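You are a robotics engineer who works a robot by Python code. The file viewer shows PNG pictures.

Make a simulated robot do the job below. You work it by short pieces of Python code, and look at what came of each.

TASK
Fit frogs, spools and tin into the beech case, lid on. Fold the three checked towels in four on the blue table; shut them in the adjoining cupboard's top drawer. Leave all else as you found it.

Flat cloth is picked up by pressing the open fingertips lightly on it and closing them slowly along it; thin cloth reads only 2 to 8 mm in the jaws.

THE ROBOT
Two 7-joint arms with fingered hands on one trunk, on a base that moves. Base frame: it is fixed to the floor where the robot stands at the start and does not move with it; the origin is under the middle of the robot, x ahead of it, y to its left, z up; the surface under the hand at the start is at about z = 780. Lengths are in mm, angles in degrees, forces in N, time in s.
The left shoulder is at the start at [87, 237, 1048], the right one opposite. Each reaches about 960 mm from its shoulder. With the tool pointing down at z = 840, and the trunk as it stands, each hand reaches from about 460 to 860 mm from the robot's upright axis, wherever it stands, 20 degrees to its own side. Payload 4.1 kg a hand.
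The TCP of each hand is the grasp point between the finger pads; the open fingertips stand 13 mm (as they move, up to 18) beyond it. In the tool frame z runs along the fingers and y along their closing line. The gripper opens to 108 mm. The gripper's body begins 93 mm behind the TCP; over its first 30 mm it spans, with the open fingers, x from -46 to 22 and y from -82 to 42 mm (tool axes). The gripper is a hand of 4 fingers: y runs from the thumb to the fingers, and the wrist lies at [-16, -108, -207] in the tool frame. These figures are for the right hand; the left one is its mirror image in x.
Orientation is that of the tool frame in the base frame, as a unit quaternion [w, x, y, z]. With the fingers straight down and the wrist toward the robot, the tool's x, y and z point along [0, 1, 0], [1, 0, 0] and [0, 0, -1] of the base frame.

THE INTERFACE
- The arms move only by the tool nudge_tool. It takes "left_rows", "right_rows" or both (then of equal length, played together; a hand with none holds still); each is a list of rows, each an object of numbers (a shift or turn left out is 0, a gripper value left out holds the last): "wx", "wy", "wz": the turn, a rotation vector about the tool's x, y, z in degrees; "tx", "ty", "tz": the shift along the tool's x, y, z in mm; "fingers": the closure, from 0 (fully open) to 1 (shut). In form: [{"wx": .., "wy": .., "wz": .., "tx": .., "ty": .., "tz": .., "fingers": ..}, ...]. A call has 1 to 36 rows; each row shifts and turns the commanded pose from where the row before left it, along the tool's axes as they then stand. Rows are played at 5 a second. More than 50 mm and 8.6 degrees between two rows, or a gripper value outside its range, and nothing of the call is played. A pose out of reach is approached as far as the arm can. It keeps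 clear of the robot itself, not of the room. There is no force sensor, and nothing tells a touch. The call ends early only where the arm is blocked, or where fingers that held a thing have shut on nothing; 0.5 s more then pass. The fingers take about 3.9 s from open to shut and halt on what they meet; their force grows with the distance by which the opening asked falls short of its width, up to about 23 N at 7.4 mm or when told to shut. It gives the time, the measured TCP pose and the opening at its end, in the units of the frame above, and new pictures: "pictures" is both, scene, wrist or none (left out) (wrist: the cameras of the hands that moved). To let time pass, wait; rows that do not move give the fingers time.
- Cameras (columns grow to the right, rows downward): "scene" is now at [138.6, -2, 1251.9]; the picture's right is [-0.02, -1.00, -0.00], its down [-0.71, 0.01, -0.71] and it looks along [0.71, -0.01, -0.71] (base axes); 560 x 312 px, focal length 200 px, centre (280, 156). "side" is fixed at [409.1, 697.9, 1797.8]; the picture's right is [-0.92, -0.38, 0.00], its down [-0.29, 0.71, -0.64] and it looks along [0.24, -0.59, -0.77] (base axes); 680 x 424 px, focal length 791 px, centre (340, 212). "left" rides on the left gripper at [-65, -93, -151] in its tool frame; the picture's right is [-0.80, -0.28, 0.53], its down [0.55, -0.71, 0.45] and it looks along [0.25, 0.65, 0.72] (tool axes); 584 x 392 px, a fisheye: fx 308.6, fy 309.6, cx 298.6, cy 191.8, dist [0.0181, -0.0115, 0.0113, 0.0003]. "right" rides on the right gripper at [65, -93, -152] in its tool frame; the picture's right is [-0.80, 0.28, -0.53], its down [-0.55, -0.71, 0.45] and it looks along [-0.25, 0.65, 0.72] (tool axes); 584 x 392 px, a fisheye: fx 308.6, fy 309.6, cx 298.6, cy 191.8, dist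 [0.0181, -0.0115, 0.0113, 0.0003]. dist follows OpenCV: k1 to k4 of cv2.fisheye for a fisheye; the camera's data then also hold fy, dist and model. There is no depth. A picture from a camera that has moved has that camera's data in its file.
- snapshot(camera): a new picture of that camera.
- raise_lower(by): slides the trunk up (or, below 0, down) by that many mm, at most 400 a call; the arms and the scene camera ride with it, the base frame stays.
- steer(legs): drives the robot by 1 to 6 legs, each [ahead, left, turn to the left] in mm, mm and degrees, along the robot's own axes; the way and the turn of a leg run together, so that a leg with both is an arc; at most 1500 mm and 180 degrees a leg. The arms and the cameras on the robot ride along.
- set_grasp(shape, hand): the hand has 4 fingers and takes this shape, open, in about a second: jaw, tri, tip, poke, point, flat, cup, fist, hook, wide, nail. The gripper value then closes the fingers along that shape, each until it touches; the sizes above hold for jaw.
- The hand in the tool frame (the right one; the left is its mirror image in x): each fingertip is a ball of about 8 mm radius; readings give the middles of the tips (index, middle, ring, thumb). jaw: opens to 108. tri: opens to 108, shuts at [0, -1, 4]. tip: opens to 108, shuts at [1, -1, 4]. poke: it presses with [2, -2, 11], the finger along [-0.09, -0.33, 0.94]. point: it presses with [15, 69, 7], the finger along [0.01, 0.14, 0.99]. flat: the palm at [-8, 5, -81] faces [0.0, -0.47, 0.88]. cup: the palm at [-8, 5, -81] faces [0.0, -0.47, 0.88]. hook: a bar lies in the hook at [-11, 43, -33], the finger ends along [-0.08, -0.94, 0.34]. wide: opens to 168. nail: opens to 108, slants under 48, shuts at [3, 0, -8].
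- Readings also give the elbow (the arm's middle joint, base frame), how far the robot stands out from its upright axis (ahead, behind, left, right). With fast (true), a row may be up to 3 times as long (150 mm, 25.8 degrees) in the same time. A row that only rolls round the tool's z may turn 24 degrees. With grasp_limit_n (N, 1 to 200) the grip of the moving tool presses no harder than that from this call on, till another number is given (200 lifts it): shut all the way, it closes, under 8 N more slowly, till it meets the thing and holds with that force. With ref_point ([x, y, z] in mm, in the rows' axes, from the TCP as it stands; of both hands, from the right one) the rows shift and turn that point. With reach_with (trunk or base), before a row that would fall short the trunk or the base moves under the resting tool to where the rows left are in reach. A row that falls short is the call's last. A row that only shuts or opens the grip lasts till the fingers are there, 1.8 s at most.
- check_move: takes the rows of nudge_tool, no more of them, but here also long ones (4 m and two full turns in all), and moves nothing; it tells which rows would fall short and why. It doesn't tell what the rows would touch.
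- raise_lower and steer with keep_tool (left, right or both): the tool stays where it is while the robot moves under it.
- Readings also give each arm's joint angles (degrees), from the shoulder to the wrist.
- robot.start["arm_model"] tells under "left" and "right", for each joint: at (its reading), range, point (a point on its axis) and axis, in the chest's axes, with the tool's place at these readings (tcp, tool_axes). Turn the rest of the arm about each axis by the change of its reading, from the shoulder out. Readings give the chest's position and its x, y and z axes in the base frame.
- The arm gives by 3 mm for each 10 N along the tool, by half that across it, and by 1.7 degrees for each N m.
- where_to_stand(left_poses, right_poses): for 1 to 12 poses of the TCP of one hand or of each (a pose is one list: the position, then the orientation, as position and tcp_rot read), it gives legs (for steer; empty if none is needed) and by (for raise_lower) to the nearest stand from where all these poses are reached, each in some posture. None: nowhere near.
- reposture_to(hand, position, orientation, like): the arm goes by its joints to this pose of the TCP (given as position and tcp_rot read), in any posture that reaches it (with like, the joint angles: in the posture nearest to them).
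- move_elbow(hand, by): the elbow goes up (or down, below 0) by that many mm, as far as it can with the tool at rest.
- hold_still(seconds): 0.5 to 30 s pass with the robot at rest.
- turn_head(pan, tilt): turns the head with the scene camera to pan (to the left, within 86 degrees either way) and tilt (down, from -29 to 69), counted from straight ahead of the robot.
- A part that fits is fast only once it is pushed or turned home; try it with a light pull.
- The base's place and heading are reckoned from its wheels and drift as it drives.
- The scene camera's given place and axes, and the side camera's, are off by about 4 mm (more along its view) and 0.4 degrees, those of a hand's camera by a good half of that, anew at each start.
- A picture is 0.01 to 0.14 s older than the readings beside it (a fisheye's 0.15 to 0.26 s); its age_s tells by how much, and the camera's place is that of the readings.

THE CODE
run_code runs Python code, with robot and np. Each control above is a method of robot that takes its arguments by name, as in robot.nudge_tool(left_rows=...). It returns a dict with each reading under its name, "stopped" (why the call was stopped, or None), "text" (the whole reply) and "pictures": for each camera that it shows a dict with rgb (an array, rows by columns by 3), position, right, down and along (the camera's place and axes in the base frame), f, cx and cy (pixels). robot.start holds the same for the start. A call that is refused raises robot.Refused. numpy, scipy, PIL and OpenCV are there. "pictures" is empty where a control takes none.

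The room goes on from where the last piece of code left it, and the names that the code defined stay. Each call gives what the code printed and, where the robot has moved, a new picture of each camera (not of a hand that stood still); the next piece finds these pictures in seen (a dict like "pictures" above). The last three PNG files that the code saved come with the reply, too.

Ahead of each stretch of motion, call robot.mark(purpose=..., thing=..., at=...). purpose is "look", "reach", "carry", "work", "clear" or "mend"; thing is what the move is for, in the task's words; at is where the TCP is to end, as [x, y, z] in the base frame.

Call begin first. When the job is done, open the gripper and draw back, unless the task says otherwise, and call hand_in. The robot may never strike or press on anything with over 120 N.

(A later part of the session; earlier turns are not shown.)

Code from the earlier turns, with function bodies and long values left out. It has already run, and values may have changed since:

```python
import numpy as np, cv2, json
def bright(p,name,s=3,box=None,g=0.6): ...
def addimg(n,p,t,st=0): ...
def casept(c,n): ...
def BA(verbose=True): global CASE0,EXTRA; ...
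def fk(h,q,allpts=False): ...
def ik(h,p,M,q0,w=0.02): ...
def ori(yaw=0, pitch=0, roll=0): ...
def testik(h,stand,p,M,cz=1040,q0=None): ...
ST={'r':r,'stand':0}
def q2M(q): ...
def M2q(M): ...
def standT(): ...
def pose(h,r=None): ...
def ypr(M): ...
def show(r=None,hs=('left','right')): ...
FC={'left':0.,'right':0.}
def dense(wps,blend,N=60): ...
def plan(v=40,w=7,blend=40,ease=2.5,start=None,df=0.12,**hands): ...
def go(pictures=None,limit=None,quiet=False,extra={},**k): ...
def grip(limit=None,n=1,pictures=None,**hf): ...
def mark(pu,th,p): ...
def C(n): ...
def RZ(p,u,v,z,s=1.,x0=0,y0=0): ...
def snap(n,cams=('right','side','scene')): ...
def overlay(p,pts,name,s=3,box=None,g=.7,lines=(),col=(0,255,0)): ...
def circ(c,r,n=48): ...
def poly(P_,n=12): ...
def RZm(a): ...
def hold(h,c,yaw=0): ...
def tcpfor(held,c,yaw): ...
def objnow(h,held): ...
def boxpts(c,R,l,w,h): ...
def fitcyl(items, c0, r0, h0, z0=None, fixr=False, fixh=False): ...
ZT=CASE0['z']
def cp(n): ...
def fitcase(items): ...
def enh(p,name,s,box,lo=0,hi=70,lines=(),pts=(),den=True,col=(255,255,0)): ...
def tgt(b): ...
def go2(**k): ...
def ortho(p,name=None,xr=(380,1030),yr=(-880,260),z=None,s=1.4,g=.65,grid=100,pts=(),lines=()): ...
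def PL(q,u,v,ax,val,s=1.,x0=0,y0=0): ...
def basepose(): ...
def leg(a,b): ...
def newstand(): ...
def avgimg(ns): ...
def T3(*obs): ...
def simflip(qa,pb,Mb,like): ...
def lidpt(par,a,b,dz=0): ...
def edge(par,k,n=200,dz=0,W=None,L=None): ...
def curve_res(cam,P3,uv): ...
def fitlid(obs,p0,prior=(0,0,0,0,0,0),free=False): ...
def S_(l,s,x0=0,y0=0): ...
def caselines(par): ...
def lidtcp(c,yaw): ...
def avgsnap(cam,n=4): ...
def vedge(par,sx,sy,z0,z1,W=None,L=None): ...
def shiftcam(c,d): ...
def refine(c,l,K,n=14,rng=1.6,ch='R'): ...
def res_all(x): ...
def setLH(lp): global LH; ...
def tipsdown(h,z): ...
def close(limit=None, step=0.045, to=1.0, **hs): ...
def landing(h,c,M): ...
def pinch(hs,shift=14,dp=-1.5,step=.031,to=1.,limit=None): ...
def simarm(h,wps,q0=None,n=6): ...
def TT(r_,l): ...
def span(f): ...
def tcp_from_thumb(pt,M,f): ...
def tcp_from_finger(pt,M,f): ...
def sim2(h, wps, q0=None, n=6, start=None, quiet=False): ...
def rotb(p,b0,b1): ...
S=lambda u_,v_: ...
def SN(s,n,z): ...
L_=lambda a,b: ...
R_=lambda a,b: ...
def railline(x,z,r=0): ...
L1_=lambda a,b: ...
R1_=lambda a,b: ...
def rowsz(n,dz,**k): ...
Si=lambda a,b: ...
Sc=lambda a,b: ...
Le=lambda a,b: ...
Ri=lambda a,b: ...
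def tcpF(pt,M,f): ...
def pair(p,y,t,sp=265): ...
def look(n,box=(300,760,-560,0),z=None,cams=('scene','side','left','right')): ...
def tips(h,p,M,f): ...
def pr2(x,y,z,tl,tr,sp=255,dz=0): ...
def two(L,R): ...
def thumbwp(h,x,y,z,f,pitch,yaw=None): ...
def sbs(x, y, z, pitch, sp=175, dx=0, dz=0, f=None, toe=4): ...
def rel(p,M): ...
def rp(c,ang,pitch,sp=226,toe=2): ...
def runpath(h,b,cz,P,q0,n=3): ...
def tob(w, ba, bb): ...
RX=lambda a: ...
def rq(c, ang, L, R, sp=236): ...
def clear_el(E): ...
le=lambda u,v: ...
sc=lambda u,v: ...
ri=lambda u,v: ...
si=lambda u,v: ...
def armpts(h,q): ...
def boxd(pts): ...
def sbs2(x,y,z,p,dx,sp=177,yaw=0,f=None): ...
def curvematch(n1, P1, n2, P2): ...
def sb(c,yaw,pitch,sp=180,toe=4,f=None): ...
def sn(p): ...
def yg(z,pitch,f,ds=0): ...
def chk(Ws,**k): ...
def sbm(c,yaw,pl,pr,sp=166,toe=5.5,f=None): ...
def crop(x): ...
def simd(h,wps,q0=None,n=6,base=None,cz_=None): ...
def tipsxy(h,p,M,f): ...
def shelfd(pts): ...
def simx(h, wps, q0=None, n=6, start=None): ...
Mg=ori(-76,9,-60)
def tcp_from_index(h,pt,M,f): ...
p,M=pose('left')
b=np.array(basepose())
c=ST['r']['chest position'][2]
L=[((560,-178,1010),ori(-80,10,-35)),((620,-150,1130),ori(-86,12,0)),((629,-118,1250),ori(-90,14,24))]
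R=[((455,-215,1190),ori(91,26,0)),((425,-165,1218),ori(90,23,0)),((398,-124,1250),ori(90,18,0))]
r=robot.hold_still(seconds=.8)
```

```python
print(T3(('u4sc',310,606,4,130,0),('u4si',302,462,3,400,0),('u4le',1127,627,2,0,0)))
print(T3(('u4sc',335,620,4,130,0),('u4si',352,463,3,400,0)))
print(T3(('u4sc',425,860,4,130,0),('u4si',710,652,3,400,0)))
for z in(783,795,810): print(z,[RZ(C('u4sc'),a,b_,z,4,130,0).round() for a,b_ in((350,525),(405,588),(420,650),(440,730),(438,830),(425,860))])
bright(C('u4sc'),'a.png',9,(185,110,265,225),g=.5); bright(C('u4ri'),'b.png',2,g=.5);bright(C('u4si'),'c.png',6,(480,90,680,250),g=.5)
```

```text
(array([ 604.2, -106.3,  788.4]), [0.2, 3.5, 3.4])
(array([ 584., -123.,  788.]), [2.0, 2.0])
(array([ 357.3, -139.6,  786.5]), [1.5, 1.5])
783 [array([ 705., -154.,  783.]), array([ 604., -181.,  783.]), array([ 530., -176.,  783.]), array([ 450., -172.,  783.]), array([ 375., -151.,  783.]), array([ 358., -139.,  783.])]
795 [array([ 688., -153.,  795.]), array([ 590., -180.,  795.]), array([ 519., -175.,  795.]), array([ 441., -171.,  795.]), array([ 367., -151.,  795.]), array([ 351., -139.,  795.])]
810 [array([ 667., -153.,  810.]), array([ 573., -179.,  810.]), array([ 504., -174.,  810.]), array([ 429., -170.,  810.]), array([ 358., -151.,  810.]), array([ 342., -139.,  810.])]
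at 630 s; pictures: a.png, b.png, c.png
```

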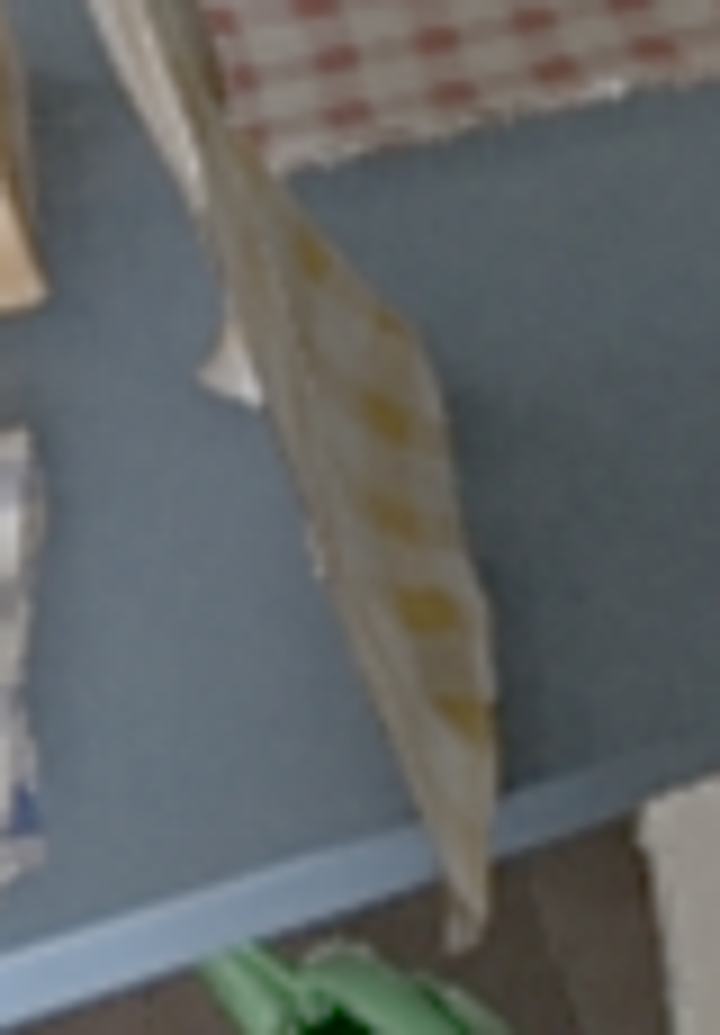

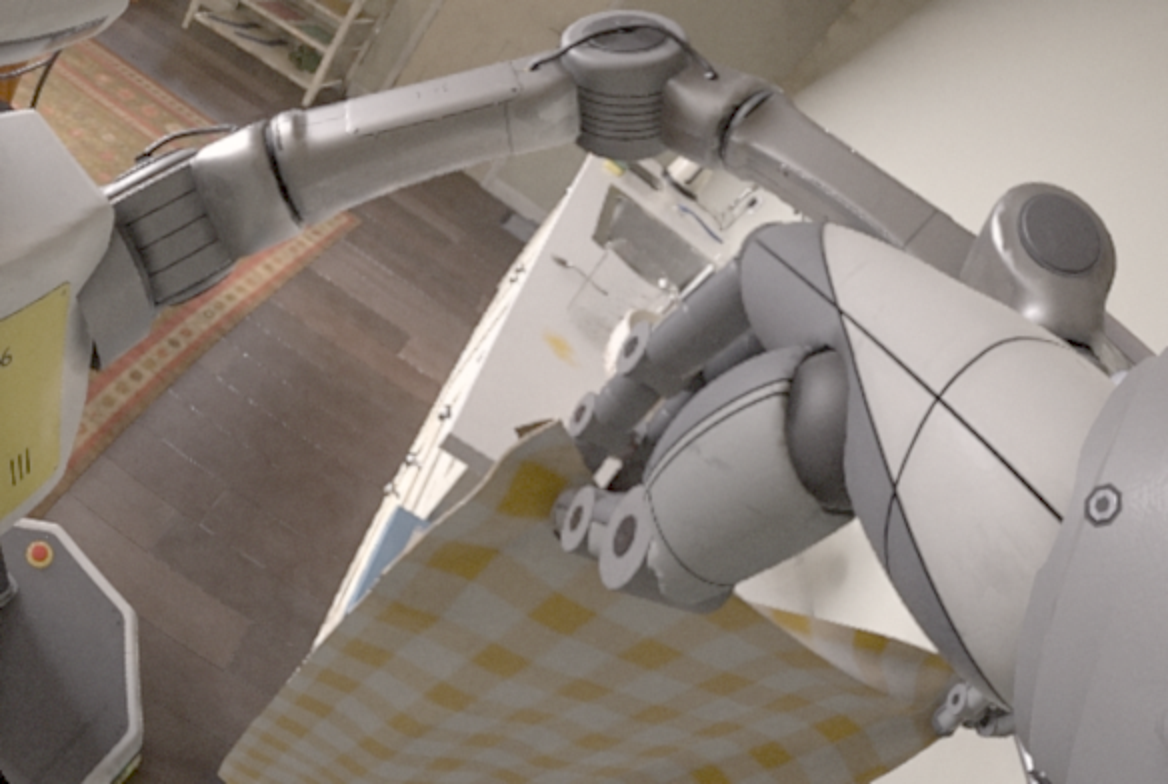

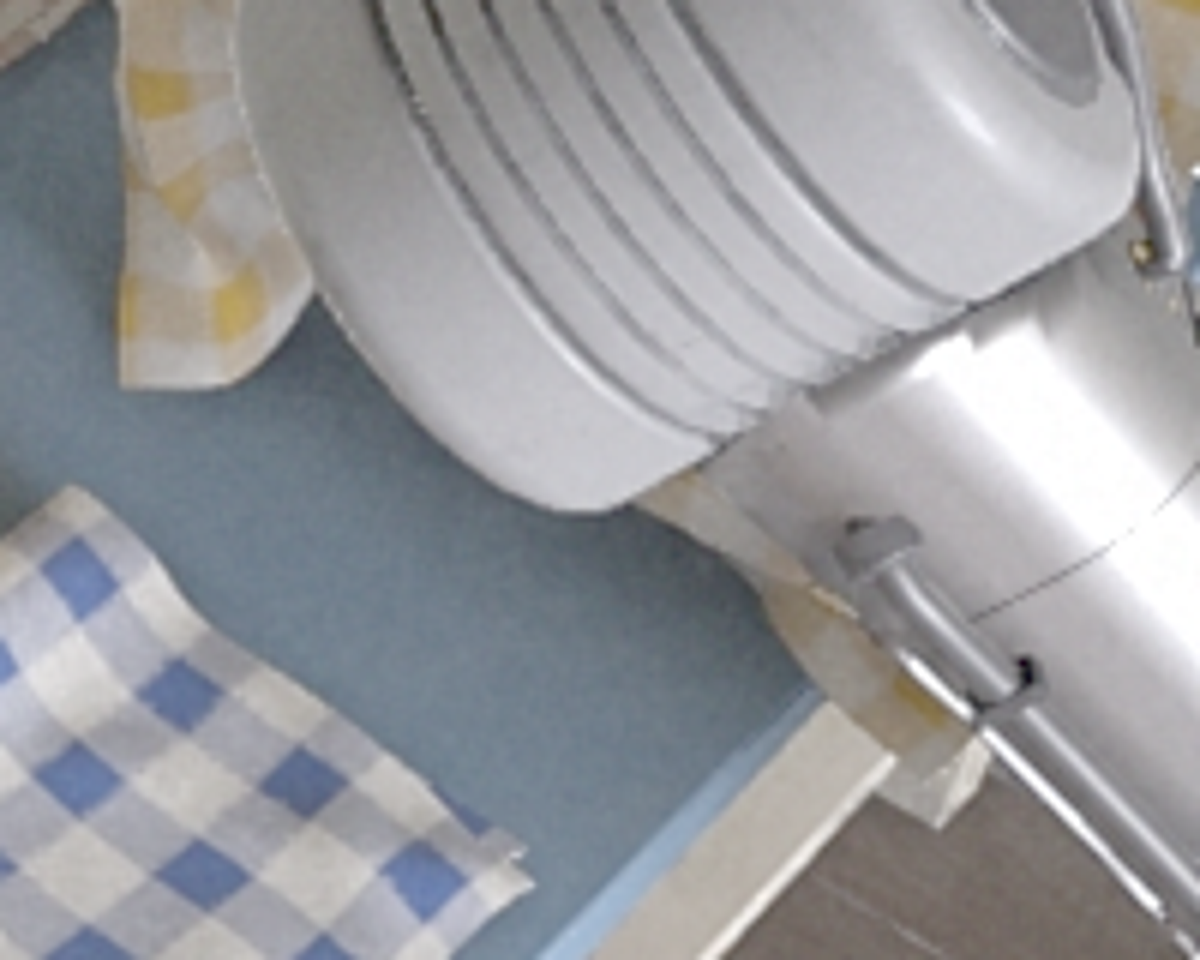

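```python
L=[((630,-92,1277),ori(-90,14,24))]; R=[((398,-97,1274),ori(90,20,0))]
b=np.array(basepose()); c=ST['r']['chest position'][2]
simx('right',[(b,c,*w) for w in R])
go2(left=L,right=R,v=14)
r=robot.hold_still(seconds=1.2); ST['r']=r
look('u5')
bright(C('u5sc'),'a.png',4,(130,0,350,230)); bright(C('u5si'),'b.png',3,(400,0,680,260)); bright(C('u5le'),'c.png',2,g=.5)
```

```text
right [ 398  -97 1274] q [ 142.   53. -111.   89.   12.   58.  114.] e 0.0 el [ 171. -494. 1356.] shelf 106 box 474 q6 [58. 59.]
left [ 629.9  -92.1 1277.4] ypr [-90.   14.1  24.3] w 0.0 q [ 139.1   66.  -118.7   71.4  -16.7   55.3  113.5] elb [ 308.2  258.6 1320. ]
right [ 398.6  -97.  1273.9] ypr [89.8 19.9  0.2] w 7.0 q [ 143.3   54.4 -110.5   89.8   11.6   57.8  114.6] elb [ 155.9 -505.3 1356. ]
t 631.3 stopped None chest [ -35.2  -95.8 1017. ]
at 633 s; pictures: scene, right, left, side, a.png, b.png, c.png
```

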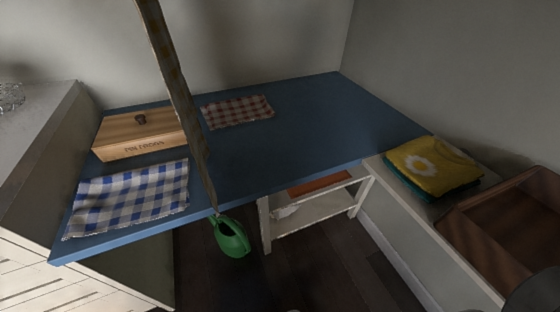

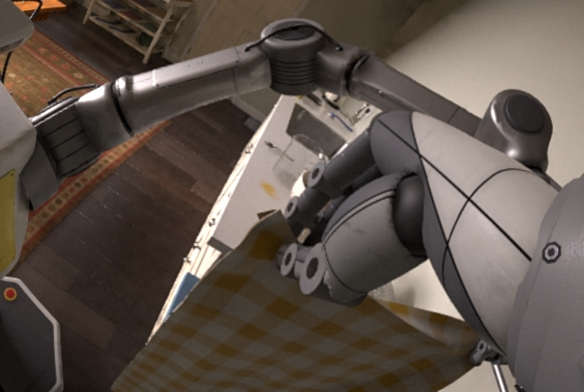

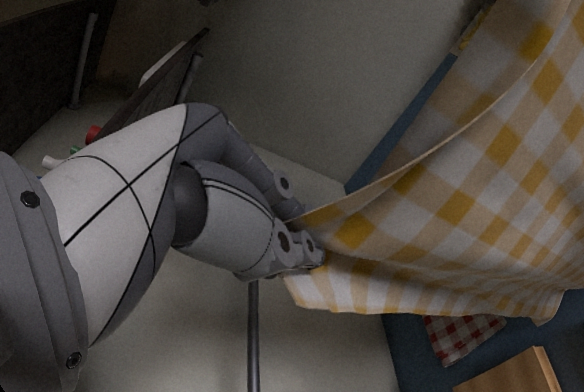

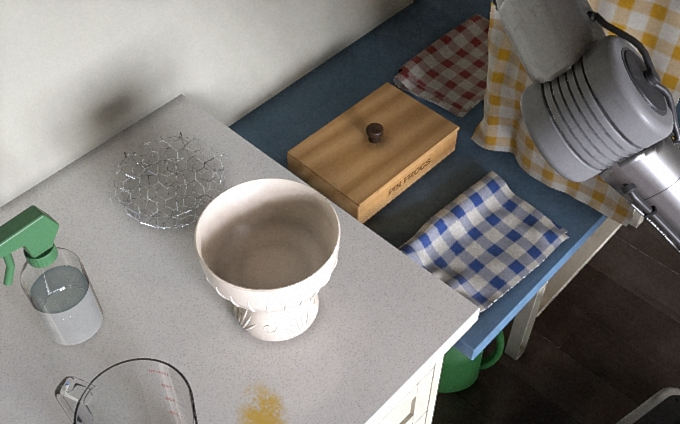

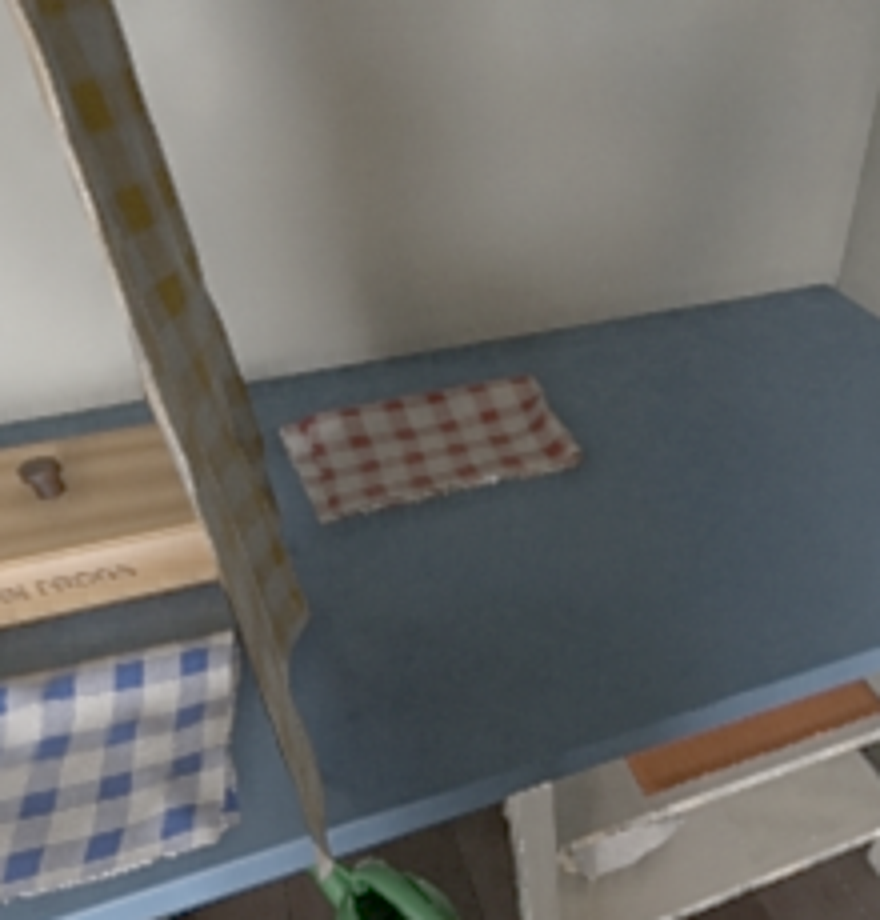

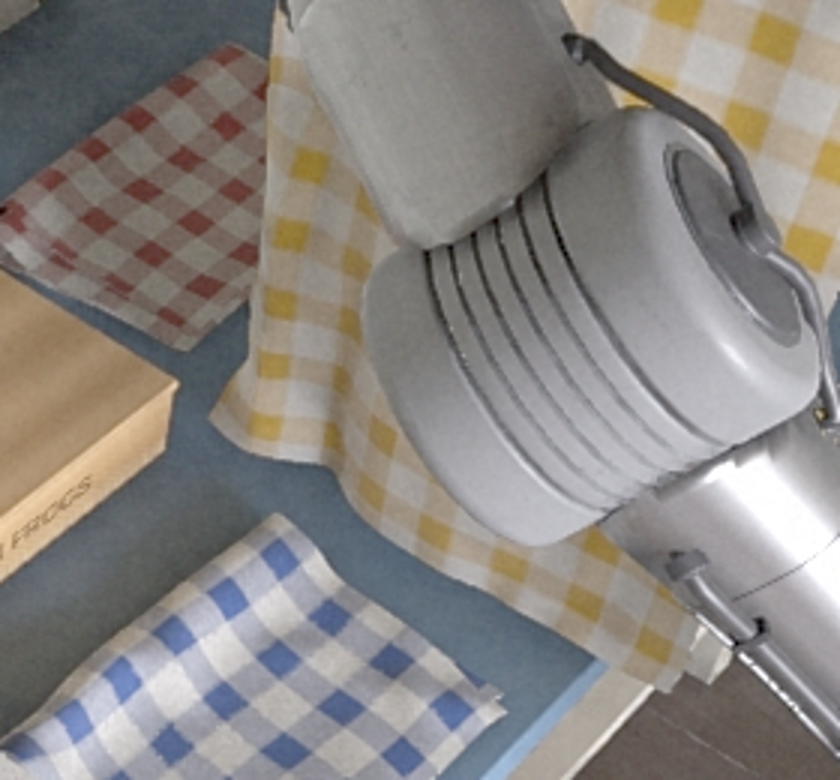

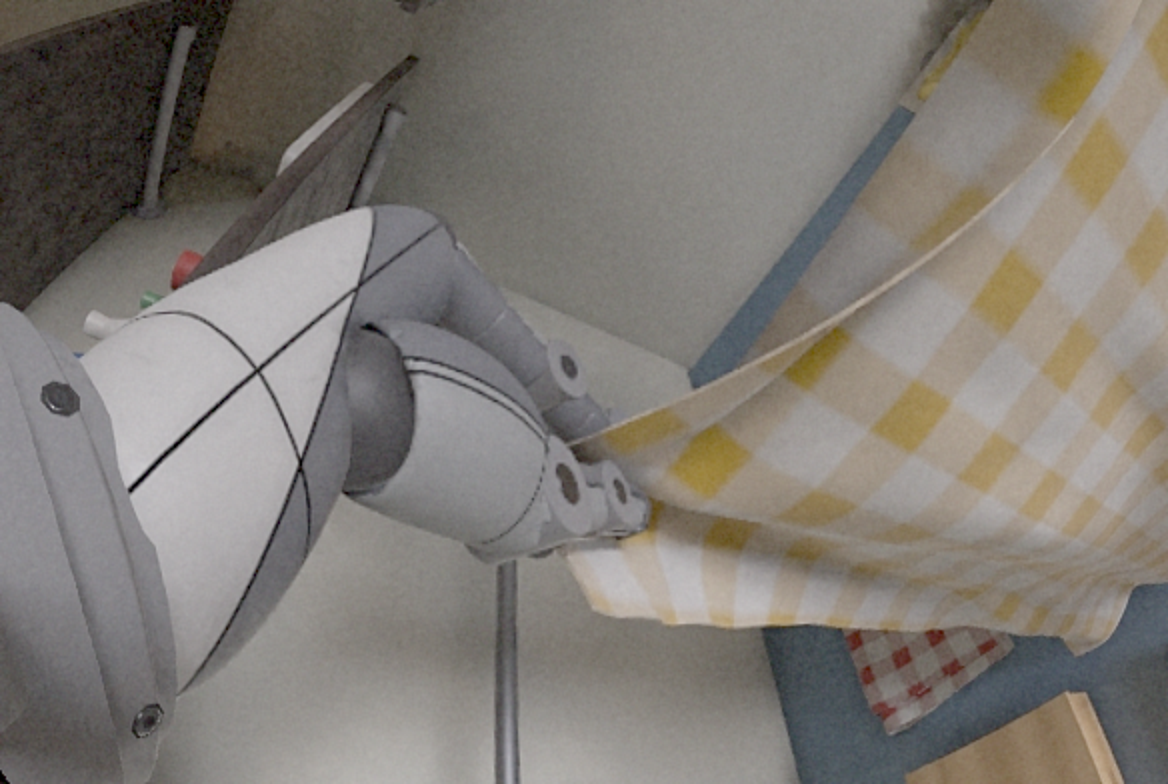

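```python
print(T3(('u5si',208,417,3,400,0),('u5le',1076,655,2,0,0)))
print(T3(('u5sc',326,878,4,130,0),('u5si',668,694,3,400,0)))
print(T3(('u5sc',308,615,4,130,0),('u5si',335,468,3,400,0),('u5le',1132,590,2,0,0)))
b=np.array(basepose()); c=ST['r']['chest position'][2]
def lr(y,z,pl,pr,dz=2,x=398,dy=3): return ((x+232,y+dy,z+dz),ori(-90,pl,24)),((x,y,z),ori(90,pr,0))
Ws=[lr(-150,1242,14,20),lr(-215,1195,12,17),lr(-300,1108,8,12),lr(-385,1022,5,8)]
simx('left',[(b,c,*w[0]) for w in Ws]); simx('right',[(b,c,*w[1]) for w in Ws])
```

```text
(array([662.3, -90.3, 797.8]), [3.8, 3.8])
(array([356.5, -84.7, 802.3]), [0.4, 0.4])
(array([ 587.7, -107.1,  796.1]), [3.4, 0.7, 3.2])
left [ 630 -147 1244] q [ 136.   62. -118.   75.  -16.   48.  115.] e 0.0 el [ 338.  241. 1317.] shelf 142 box 870 q6 [48. 54.]
left [ 630 -212 1197] q [ 134.   55. -119.   77.  -17.   40.  118.] e 0.0 el [ 356.  197. 1318.] shelf 146 box 799 q6 [40. 46.]
left [ 630 -297 1110] q [ 130.   43. -121.   76.  -19.   31.  121.] e 0.0 el [ 382.  122. 1304.] shelf 165 box 694 q6 [31. 39.]
left [ 630 -382 1024] q [ 126.   29. -123.   69.  -18.   26.  124.] e 0.0 el [ 401.   33. 1268.] shelf 205 box 597 q6 [26. 30.]
right [ 398 -150 1242] q [ 139.   60. -112.   94.    9.   59.  110.] e 0.0 el [ 159. -537. 1336.] shelf 94 box 457 q6 [58. 59.]
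right [ 398 -215 1195] q [ 137.   66. -115.   99.    4.   61.  107.] e 0.0 el [ 142. -575. 1315.] shelf 90 box 435 q6 [59. 61.]
right [ 398 -300 1108] q [ 132.   74. -121.  103.   -5.   63.  100.] e 0.0 el [ 122. -618. 1280.] shelf 97 box 400 q6 [61. 63.]
right [ 398 -385 1022] q [ 126.   80. -126.  104.  -13.   64.   92.] e 0.0 el [ 105. -650. 1245.] shelf 131 box 352 q6 [63. 64.]
at 633 s; pictures: none, as the robot has not moved
```

```python
mark('work','yellow checked towel',Ws[-1][0][0])
go2(left=[w[0] for w in Ws],right=[w[1] for w in Ws],v=24,blend=40)
look('u6')
ortho(C('u6si'),'a.png',xr=(320,740),yr=(-450,0),z=ZT+3,s=2.2,grid=50)
ortho(C('u6sc'),'b.png',xr=(320,740),yr=(-450,0),z=ZT+3,s=2.2,grid=50); bright(C('u6sc'),'c.png',4,(150,20,370,240))
```

```text
left [ 628.6 -381.6 1023.6] ypr [-90.1   4.8  24. ] w 0.0 q [ 127.5   29.8 -122.8   70.3  -19.7   26.1  125.4] elb [ 386.9   29.6 1275. ]
right [ 396.8 -384.7 1021.2] ypr [90.   8.3  0.1] w 7.0 q [ 124.4   81.6 -122.8  105.   -15.1   64.2   93.9] elb [  91.1 -663.9 1236. ]
t 637.9 stopped None chest [ -35.3  -98.3 1017.1]
at 638 s; pictures: scene, right, left, side, a.png, b.png, c.png
```

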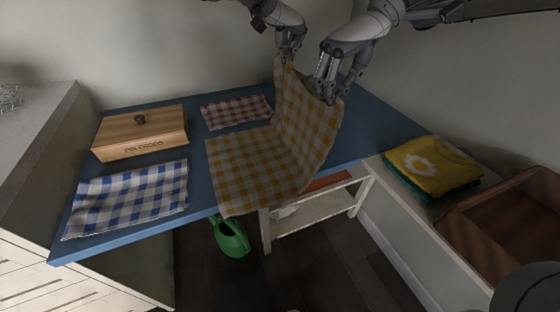

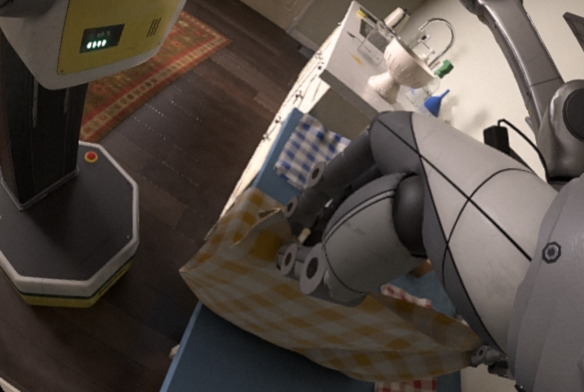

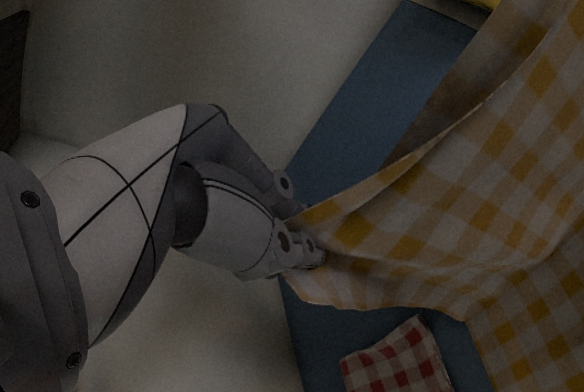

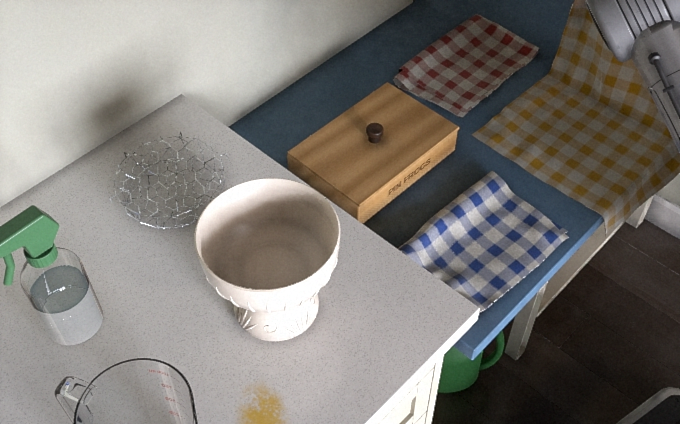

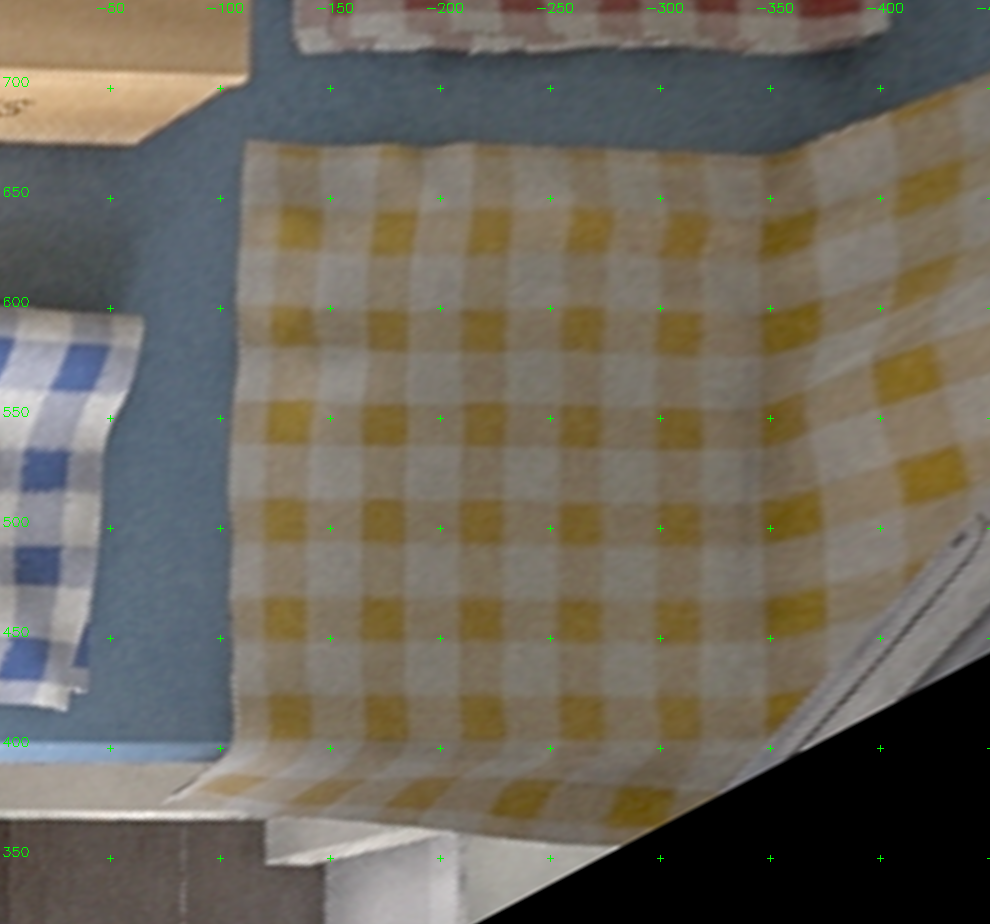

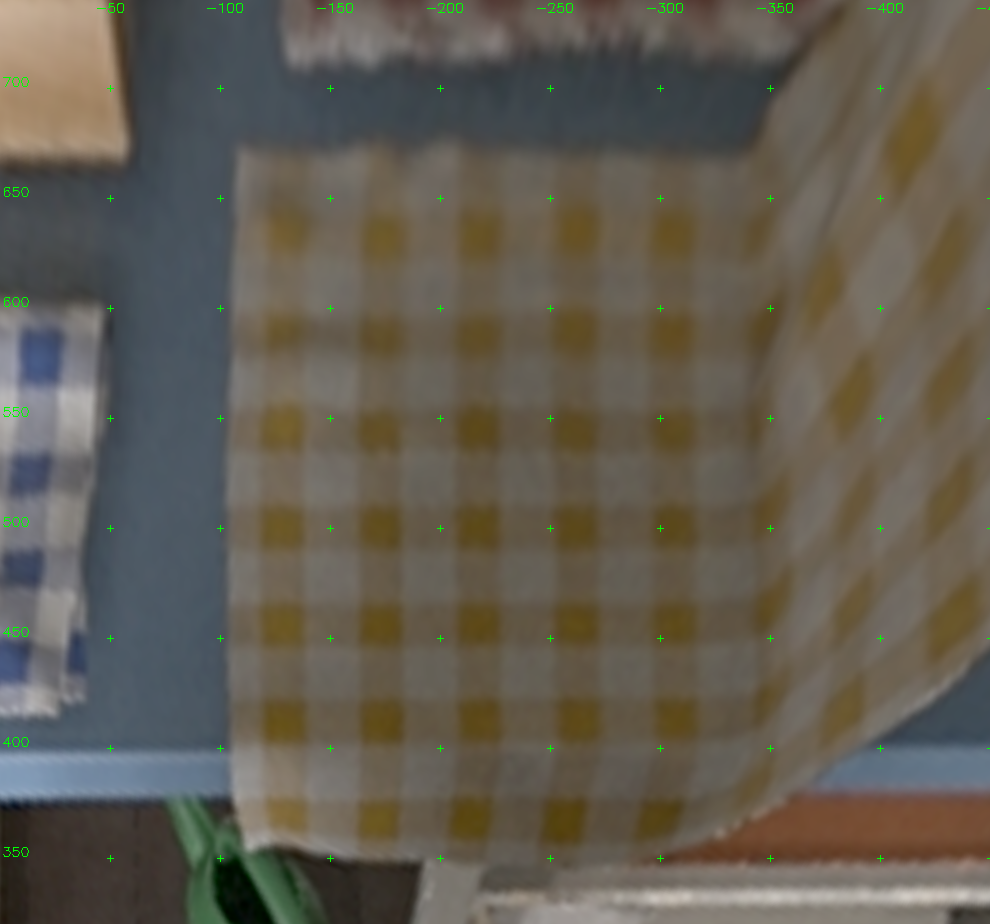

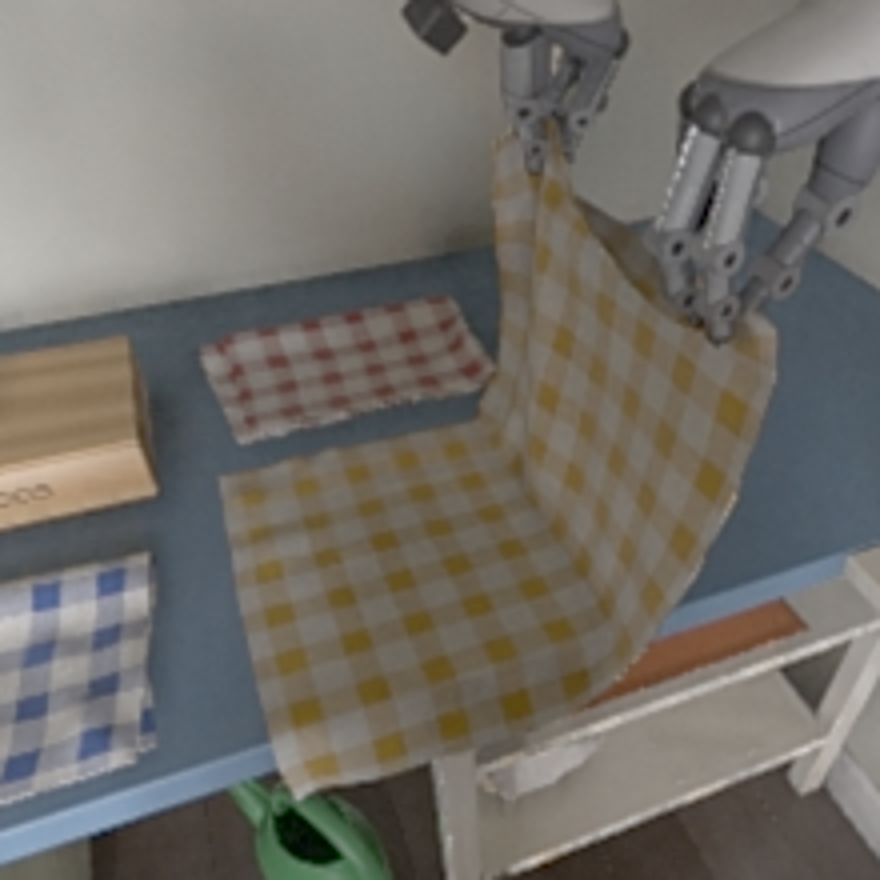

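```python
def lr2(dy,h,pl,pr,rl=24): return ((626,-109-dy,783+h+2),ori(-91,pl,rl)),((392,-105-dy,783+h),ori(89,pr,0))
Ws=[lr2(205,205,12,6),lr2(105,110,22,0),lr2(62,55,27,-6),lr2(39,25,30,-10,20)]
b=np.array(basepose()); c=ST['r']['chest position'][2]
simx('left',[(b,c,*w[0]) for w in Ws]); simx('right',[(b,c,*w[1]) for w in Ws])
M=Ws[-1][0][1]; print('left cam',np.array(Ws[-1][0][0])+M@[-65,-93,-151],'wrist',np.array(Ws[-1][0][0])+M@[16,-108,-207])
```

```text
left [ 626 -314  990] q [ 119.   43. -118.   86.  -24.   14.  120.] e 0.0 el [ 425.  129. 1245.] shelf 259 box 599 q6 [14. 24.]
left [ 626 -214  895] q [  93.   59. -102.  100.  -33.    4.  108.] e 0.0 el [ 442.  262. 1121.] shelf 296 box 629 q6 [ 4. 11.]
left [ 626 -171  840] q [ 72.  63. -85. 101. -36.   6.  97.] e 0.0 el [ 425.  316. 1023.] shelf 397 box 677 q6 [4. 6.]
left [ 626 -148  810] q [ 59.  62. -74.  98. -33.  13.  90.] e 0.0 el [406. 334. 967.] shelf 473 box 709 q6 [ 7. 13.]
right [ 392 -310  988] q [ 124.   74. -123.  112.  -16.   51.   99.] e 0.0 el [ 140. -634. 1251.] shelf 154 box 347 q6 [51. 62.]
right [ 392 -210  893] q [ 121.   56. -124.  117.  -19.   30.  106.] e 0.0 el [ 235. -563. 1254.] shelf 150 box 348 q6 [30. 47.]
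right [ 392 -167  838] q [ 122.   43. -127.  116.  -20.   21.  111.] e 0.0 el [ 284. -493. 1256.] shelf 157 box 356 q6 [21. 28.]
right [ 392 -144  808] q [ 123.   35. -129.  114.  -20.   18.  114.] e 0.0 el [ 305. -444. 1255.] shelf 188 box 381 q6 [18. 21.]
left cam [515.7  -5.7 867.1] wrist [573.6  46.5 929.2]
at 638 s; pictures: none, as the robot has not moved
```

```python
def ctrd(pts):
    S=np.vstack([np.linspace(pts[2],pts[3],6),np.linspace(pts[3],pts[4],4),np.linspace(pts[4],pts[5],8)])
    d=np.sqrt(np.maximum(403-S[:,0],0)**2+np.maximum(254-S[:,1],0)**2+np.maximum(S[:,2]-911,0)**2)
    db=np.sqrt(np.maximum(np.hypot(S[:,0]-603,S[:,1]-437)-86,0)**2+np.maximum(S[:,2]-1065,0)**2); return round(d.min()),round(db.min())
for pl,rl in ((18,20),(15,12),(20,8),(12,20)):
    Ws=[lr2(205,205,6,6),lr2(105,110,pl*.5,0,(24+rl)/2),lr2(62,55,pl*.8,-6,rl),lr2(37,25,pl,-10,rl)]
    print(pl,rl); q=simx('left',[(b,c,*w[0]) for w in Ws]); print(ctrd(armpts('left',q)))
```

```text
18 20
left [ 626 -314  990] q [ 123.   40. -122.   83.  -24.   19.  122.] e 0.0 el [ 413.  104. 1264.] shelf 258 box 599 q6 [19. 25.]
left [ 626 -214  895] q [ 110.   53. -118.   96.  -30.   11.  114.] e 0.0 el [ 436.  207. 1198.] shelf 285 box 623 q6 [11. 17.]
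left [ 626 -171  840] q [  93.   60. -107.   98.  -31.   10.  104.] e 0.0 el [ 439.  270. 1118.] shelf 335 box 664 q6 [10. 11.]
left [ 626 -146  810] q [ 81.  64. -98.  99. -32.  10.  97.] e 0.0 el [ 429.  306. 1065.] shelf 401 box 697 q6 [10. 10.]
(109, 129)
15 12
left [ 626 -314  990] q [ 123.   40. -122.   83.  -24.   19.  122.] e 0.0 el [ 413.  104. 1264.] shelf 258 box 599 q6 [19. 25.]
left [ 626 -214  895] q [ 109.   53. -118.   93.  -27.   17.  113.] e 0.0 el [ 438.  201. 1197.] shelf 284 box 624 q6 [17. 18.]
left [ 626 -171  840] q [  95.   58. -109.   93.  -25.   20.  103.] e 0.0 el [ 444.  255. 1124.] shelf 330 box 673 q6 [17. 20.]
left [ 626 -146  810] q [  86.   61. -103.   94.  -24.   19.   96.] e 0.0 el [ 438.  286. 1083.] shelf 387 box 711 q6 [19. 20.]
(131, 136)
20 8
left [ 626 -314  990] q [ 123.   40. -122.   83.  -24.   19.  122.] e 0.0 el [ 413.  104. 1264.] shelf 258 box 599 q6 [19. 25.]
left [ 626 -214  895] q [ 106.   54. -114.   92.  -26.   18.  111.] e 0.0 el [ 442.  213. 1180.] shelf 284 box 626 q6 [18. 19.]
left [ 626 -171  840] q [  89.   59. -103.   91.  -20.   24.   99.] e 0.0 el [ 445.  266. 1098.] shelf 341 box 683 q6 [19. 24.]
left [ 626 -146  810] q [ 80.  61. -96.  92. -19.  24.  91.] e 0.0 el [ 435.  297. 1054.] shelf 406 box 727 q6 [24. 24.]
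(102, 129)
12 20
left [ 626 -314  990] q [ 123.   40. -122.   83.  -24.   19.  122.] e 0.0 el [ 413.  104. 1264.] shelf 258 box 599 q6 [19. 25.]
left [ 626 -214  895] q [ 113.   52. -122.   95.  -30.   13.  115.] e 0.0 el [ 433.  193. 1213.] shelf 284 box 622 q6 [13. 18.]
left [ 626 -171  840] q [ 100.   58. -114.   97.  -32.   11.  108.] e 0.0 el [ 440.  248. 1149.] shelf 323 box 658 q6 [11. 12.]
left [ 626 -146  810] q [  91.   62. -108.   99.  -33.   10.  102.] e 0.0 el [ 436.  281. 1108.] shelf 374 box 687 q6 [10. 11.]
(152, 145)
at 638 s; pictures: none, as the robot has not moved
```

```python
Ws=[lr2(205,205,6,6),lr2(105,110,9,0,17),lr2(60,55,14,-6,12),lr2(36,25,17,-10,12)]
mark('work','yellow checked towel',Ws[-1][0][0])
go2(left=[w[0] for w in Ws],right=[w[1] for w in Ws],v=20,blend=30)
look('u7')
bright(C('u7sc'),'a.png',5,(170,70,330,230)); bright(C('u7si'),'b.png',4,(450,40,680,250)); bright(C('u7le'),'c.png',2,g=.5)
```

```text
left [ 626.7 -145.6  809.1] ypr [-91.   17.2  11.7] w 0.0 q [  85.2   62.4 -101.    95.5  -22.4   18.9   94.3] elb [ 424.8  289.2 1079. ]
right [ 393.1 -141.3  808.3] ypr [89.  -9.9 -0. ] w 7.0 q [ 123.9   35.9 -129.3  115.1  -19.7   17.4  114.4] elb [ 292.9 -449.1 1259. ]
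t 642.5 stopped None chest [ -34.4  -95.6 1016.5]
at 642 s; pictures: scene, right, left, side, a.png, b.png, c.png
```

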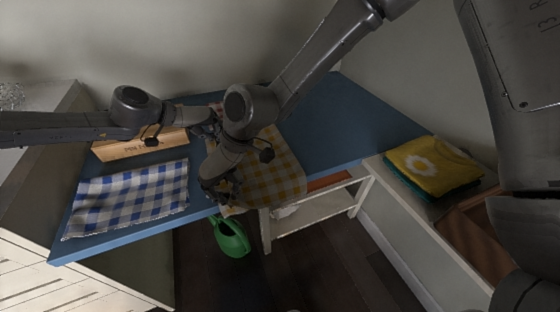

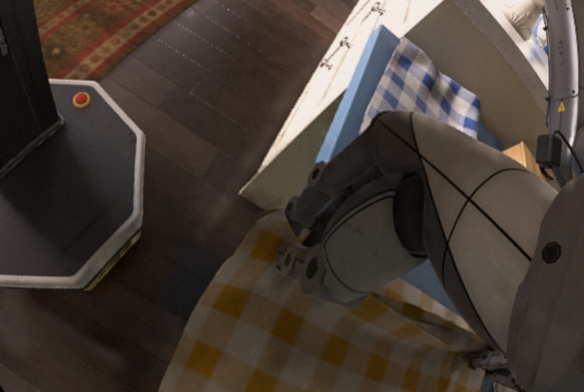

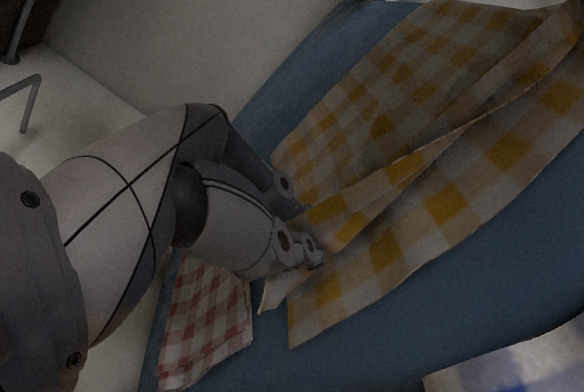

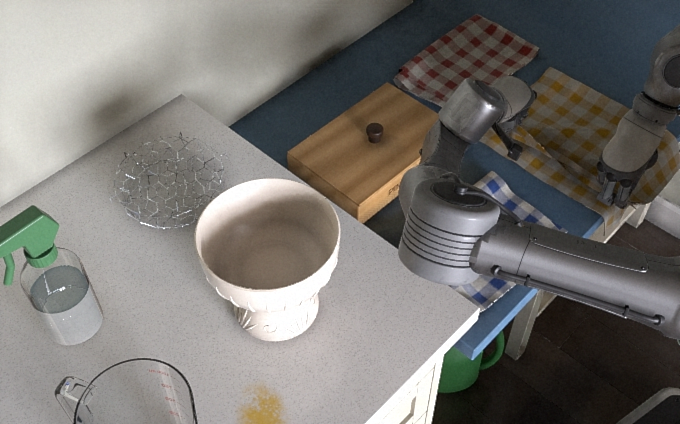

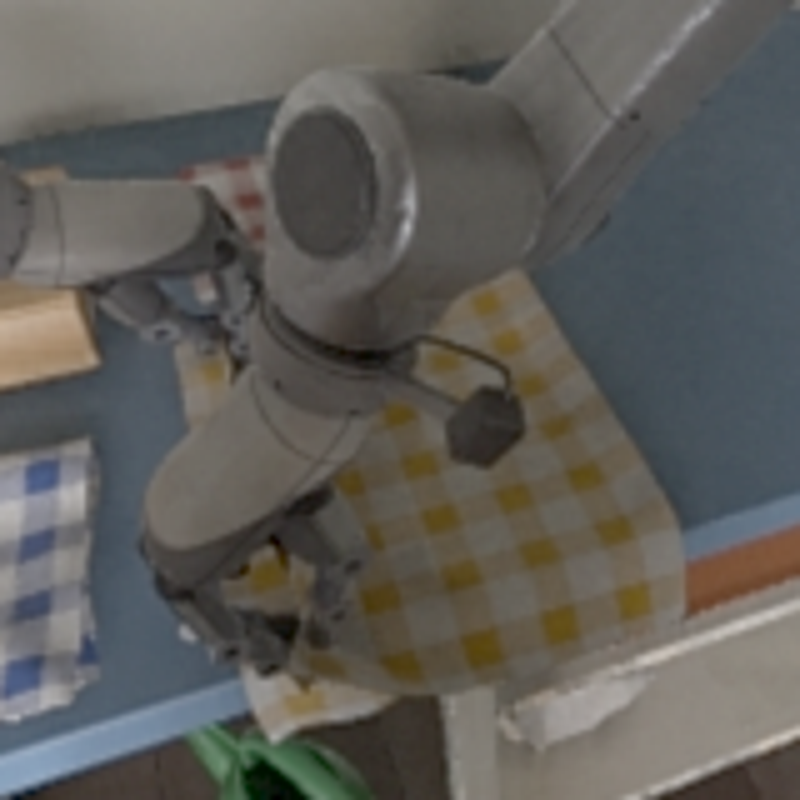

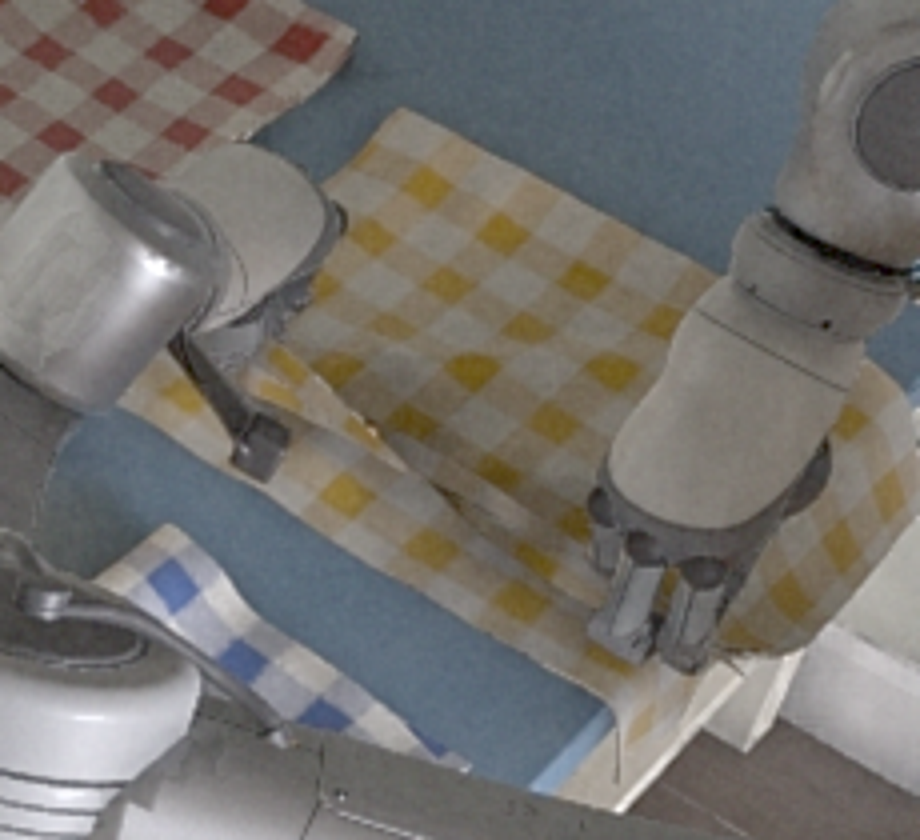

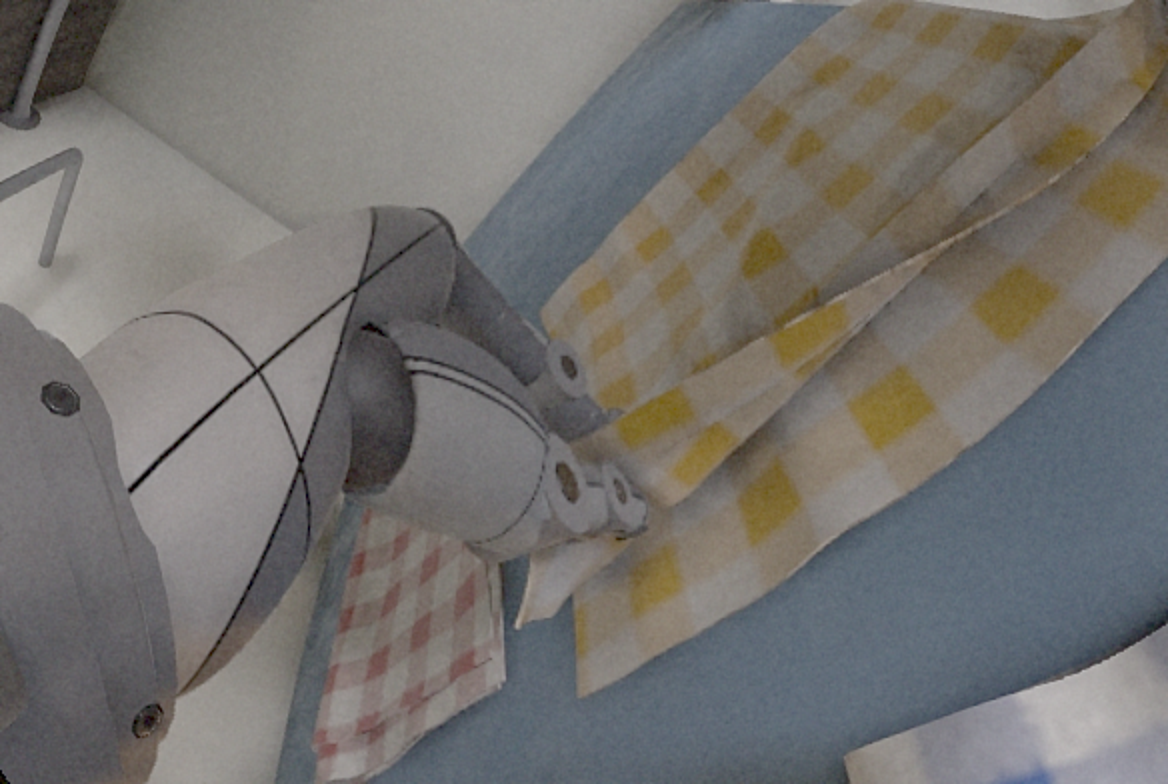

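```python
ortho(C('u7si'),'a.png',xr=(340,700),yr=(-400,-80),z=ZT+6,s=2.8,grid=20)
ortho(C('u7le'),'b.png',xr=(340,700),yr=(-400,-80),z=ZT+6,s=2.8,grid=20,g=.5)
for a,b_ in [((762,255),(475,372)),((846,185),(556,420)),((803,148),(528,328)),((712,187),(503,232)),((651,245),(427,187)),((772,126),(585,280)),((870,90),(613,372))]:
    print(T3(('u7le',*a,2,0,0),('u7si',*b_,4,450,40)))
```

```text
(array([ 547.1, -229.6,  790.3]), [0.8, 0.8])
(array([ 504.3, -228.7,  788.6]), [1.5, 1.5])
(array([ 518. , -214.6,  829.4]), [13.6, 13.6])
(array([ 557.2, -270.3,  820.5]), [18.3, 18.3])
(array([ 601.1, -287.8,  811.6]), [19.8, 19.8])
(array([ 516.8, -264.9,  823. ]), [15.0, 15.0])
(array([ 481.6, -223.4,  822.8]), [11.8, 11.8])
at 642 s; pictures: a.png, b.png
```

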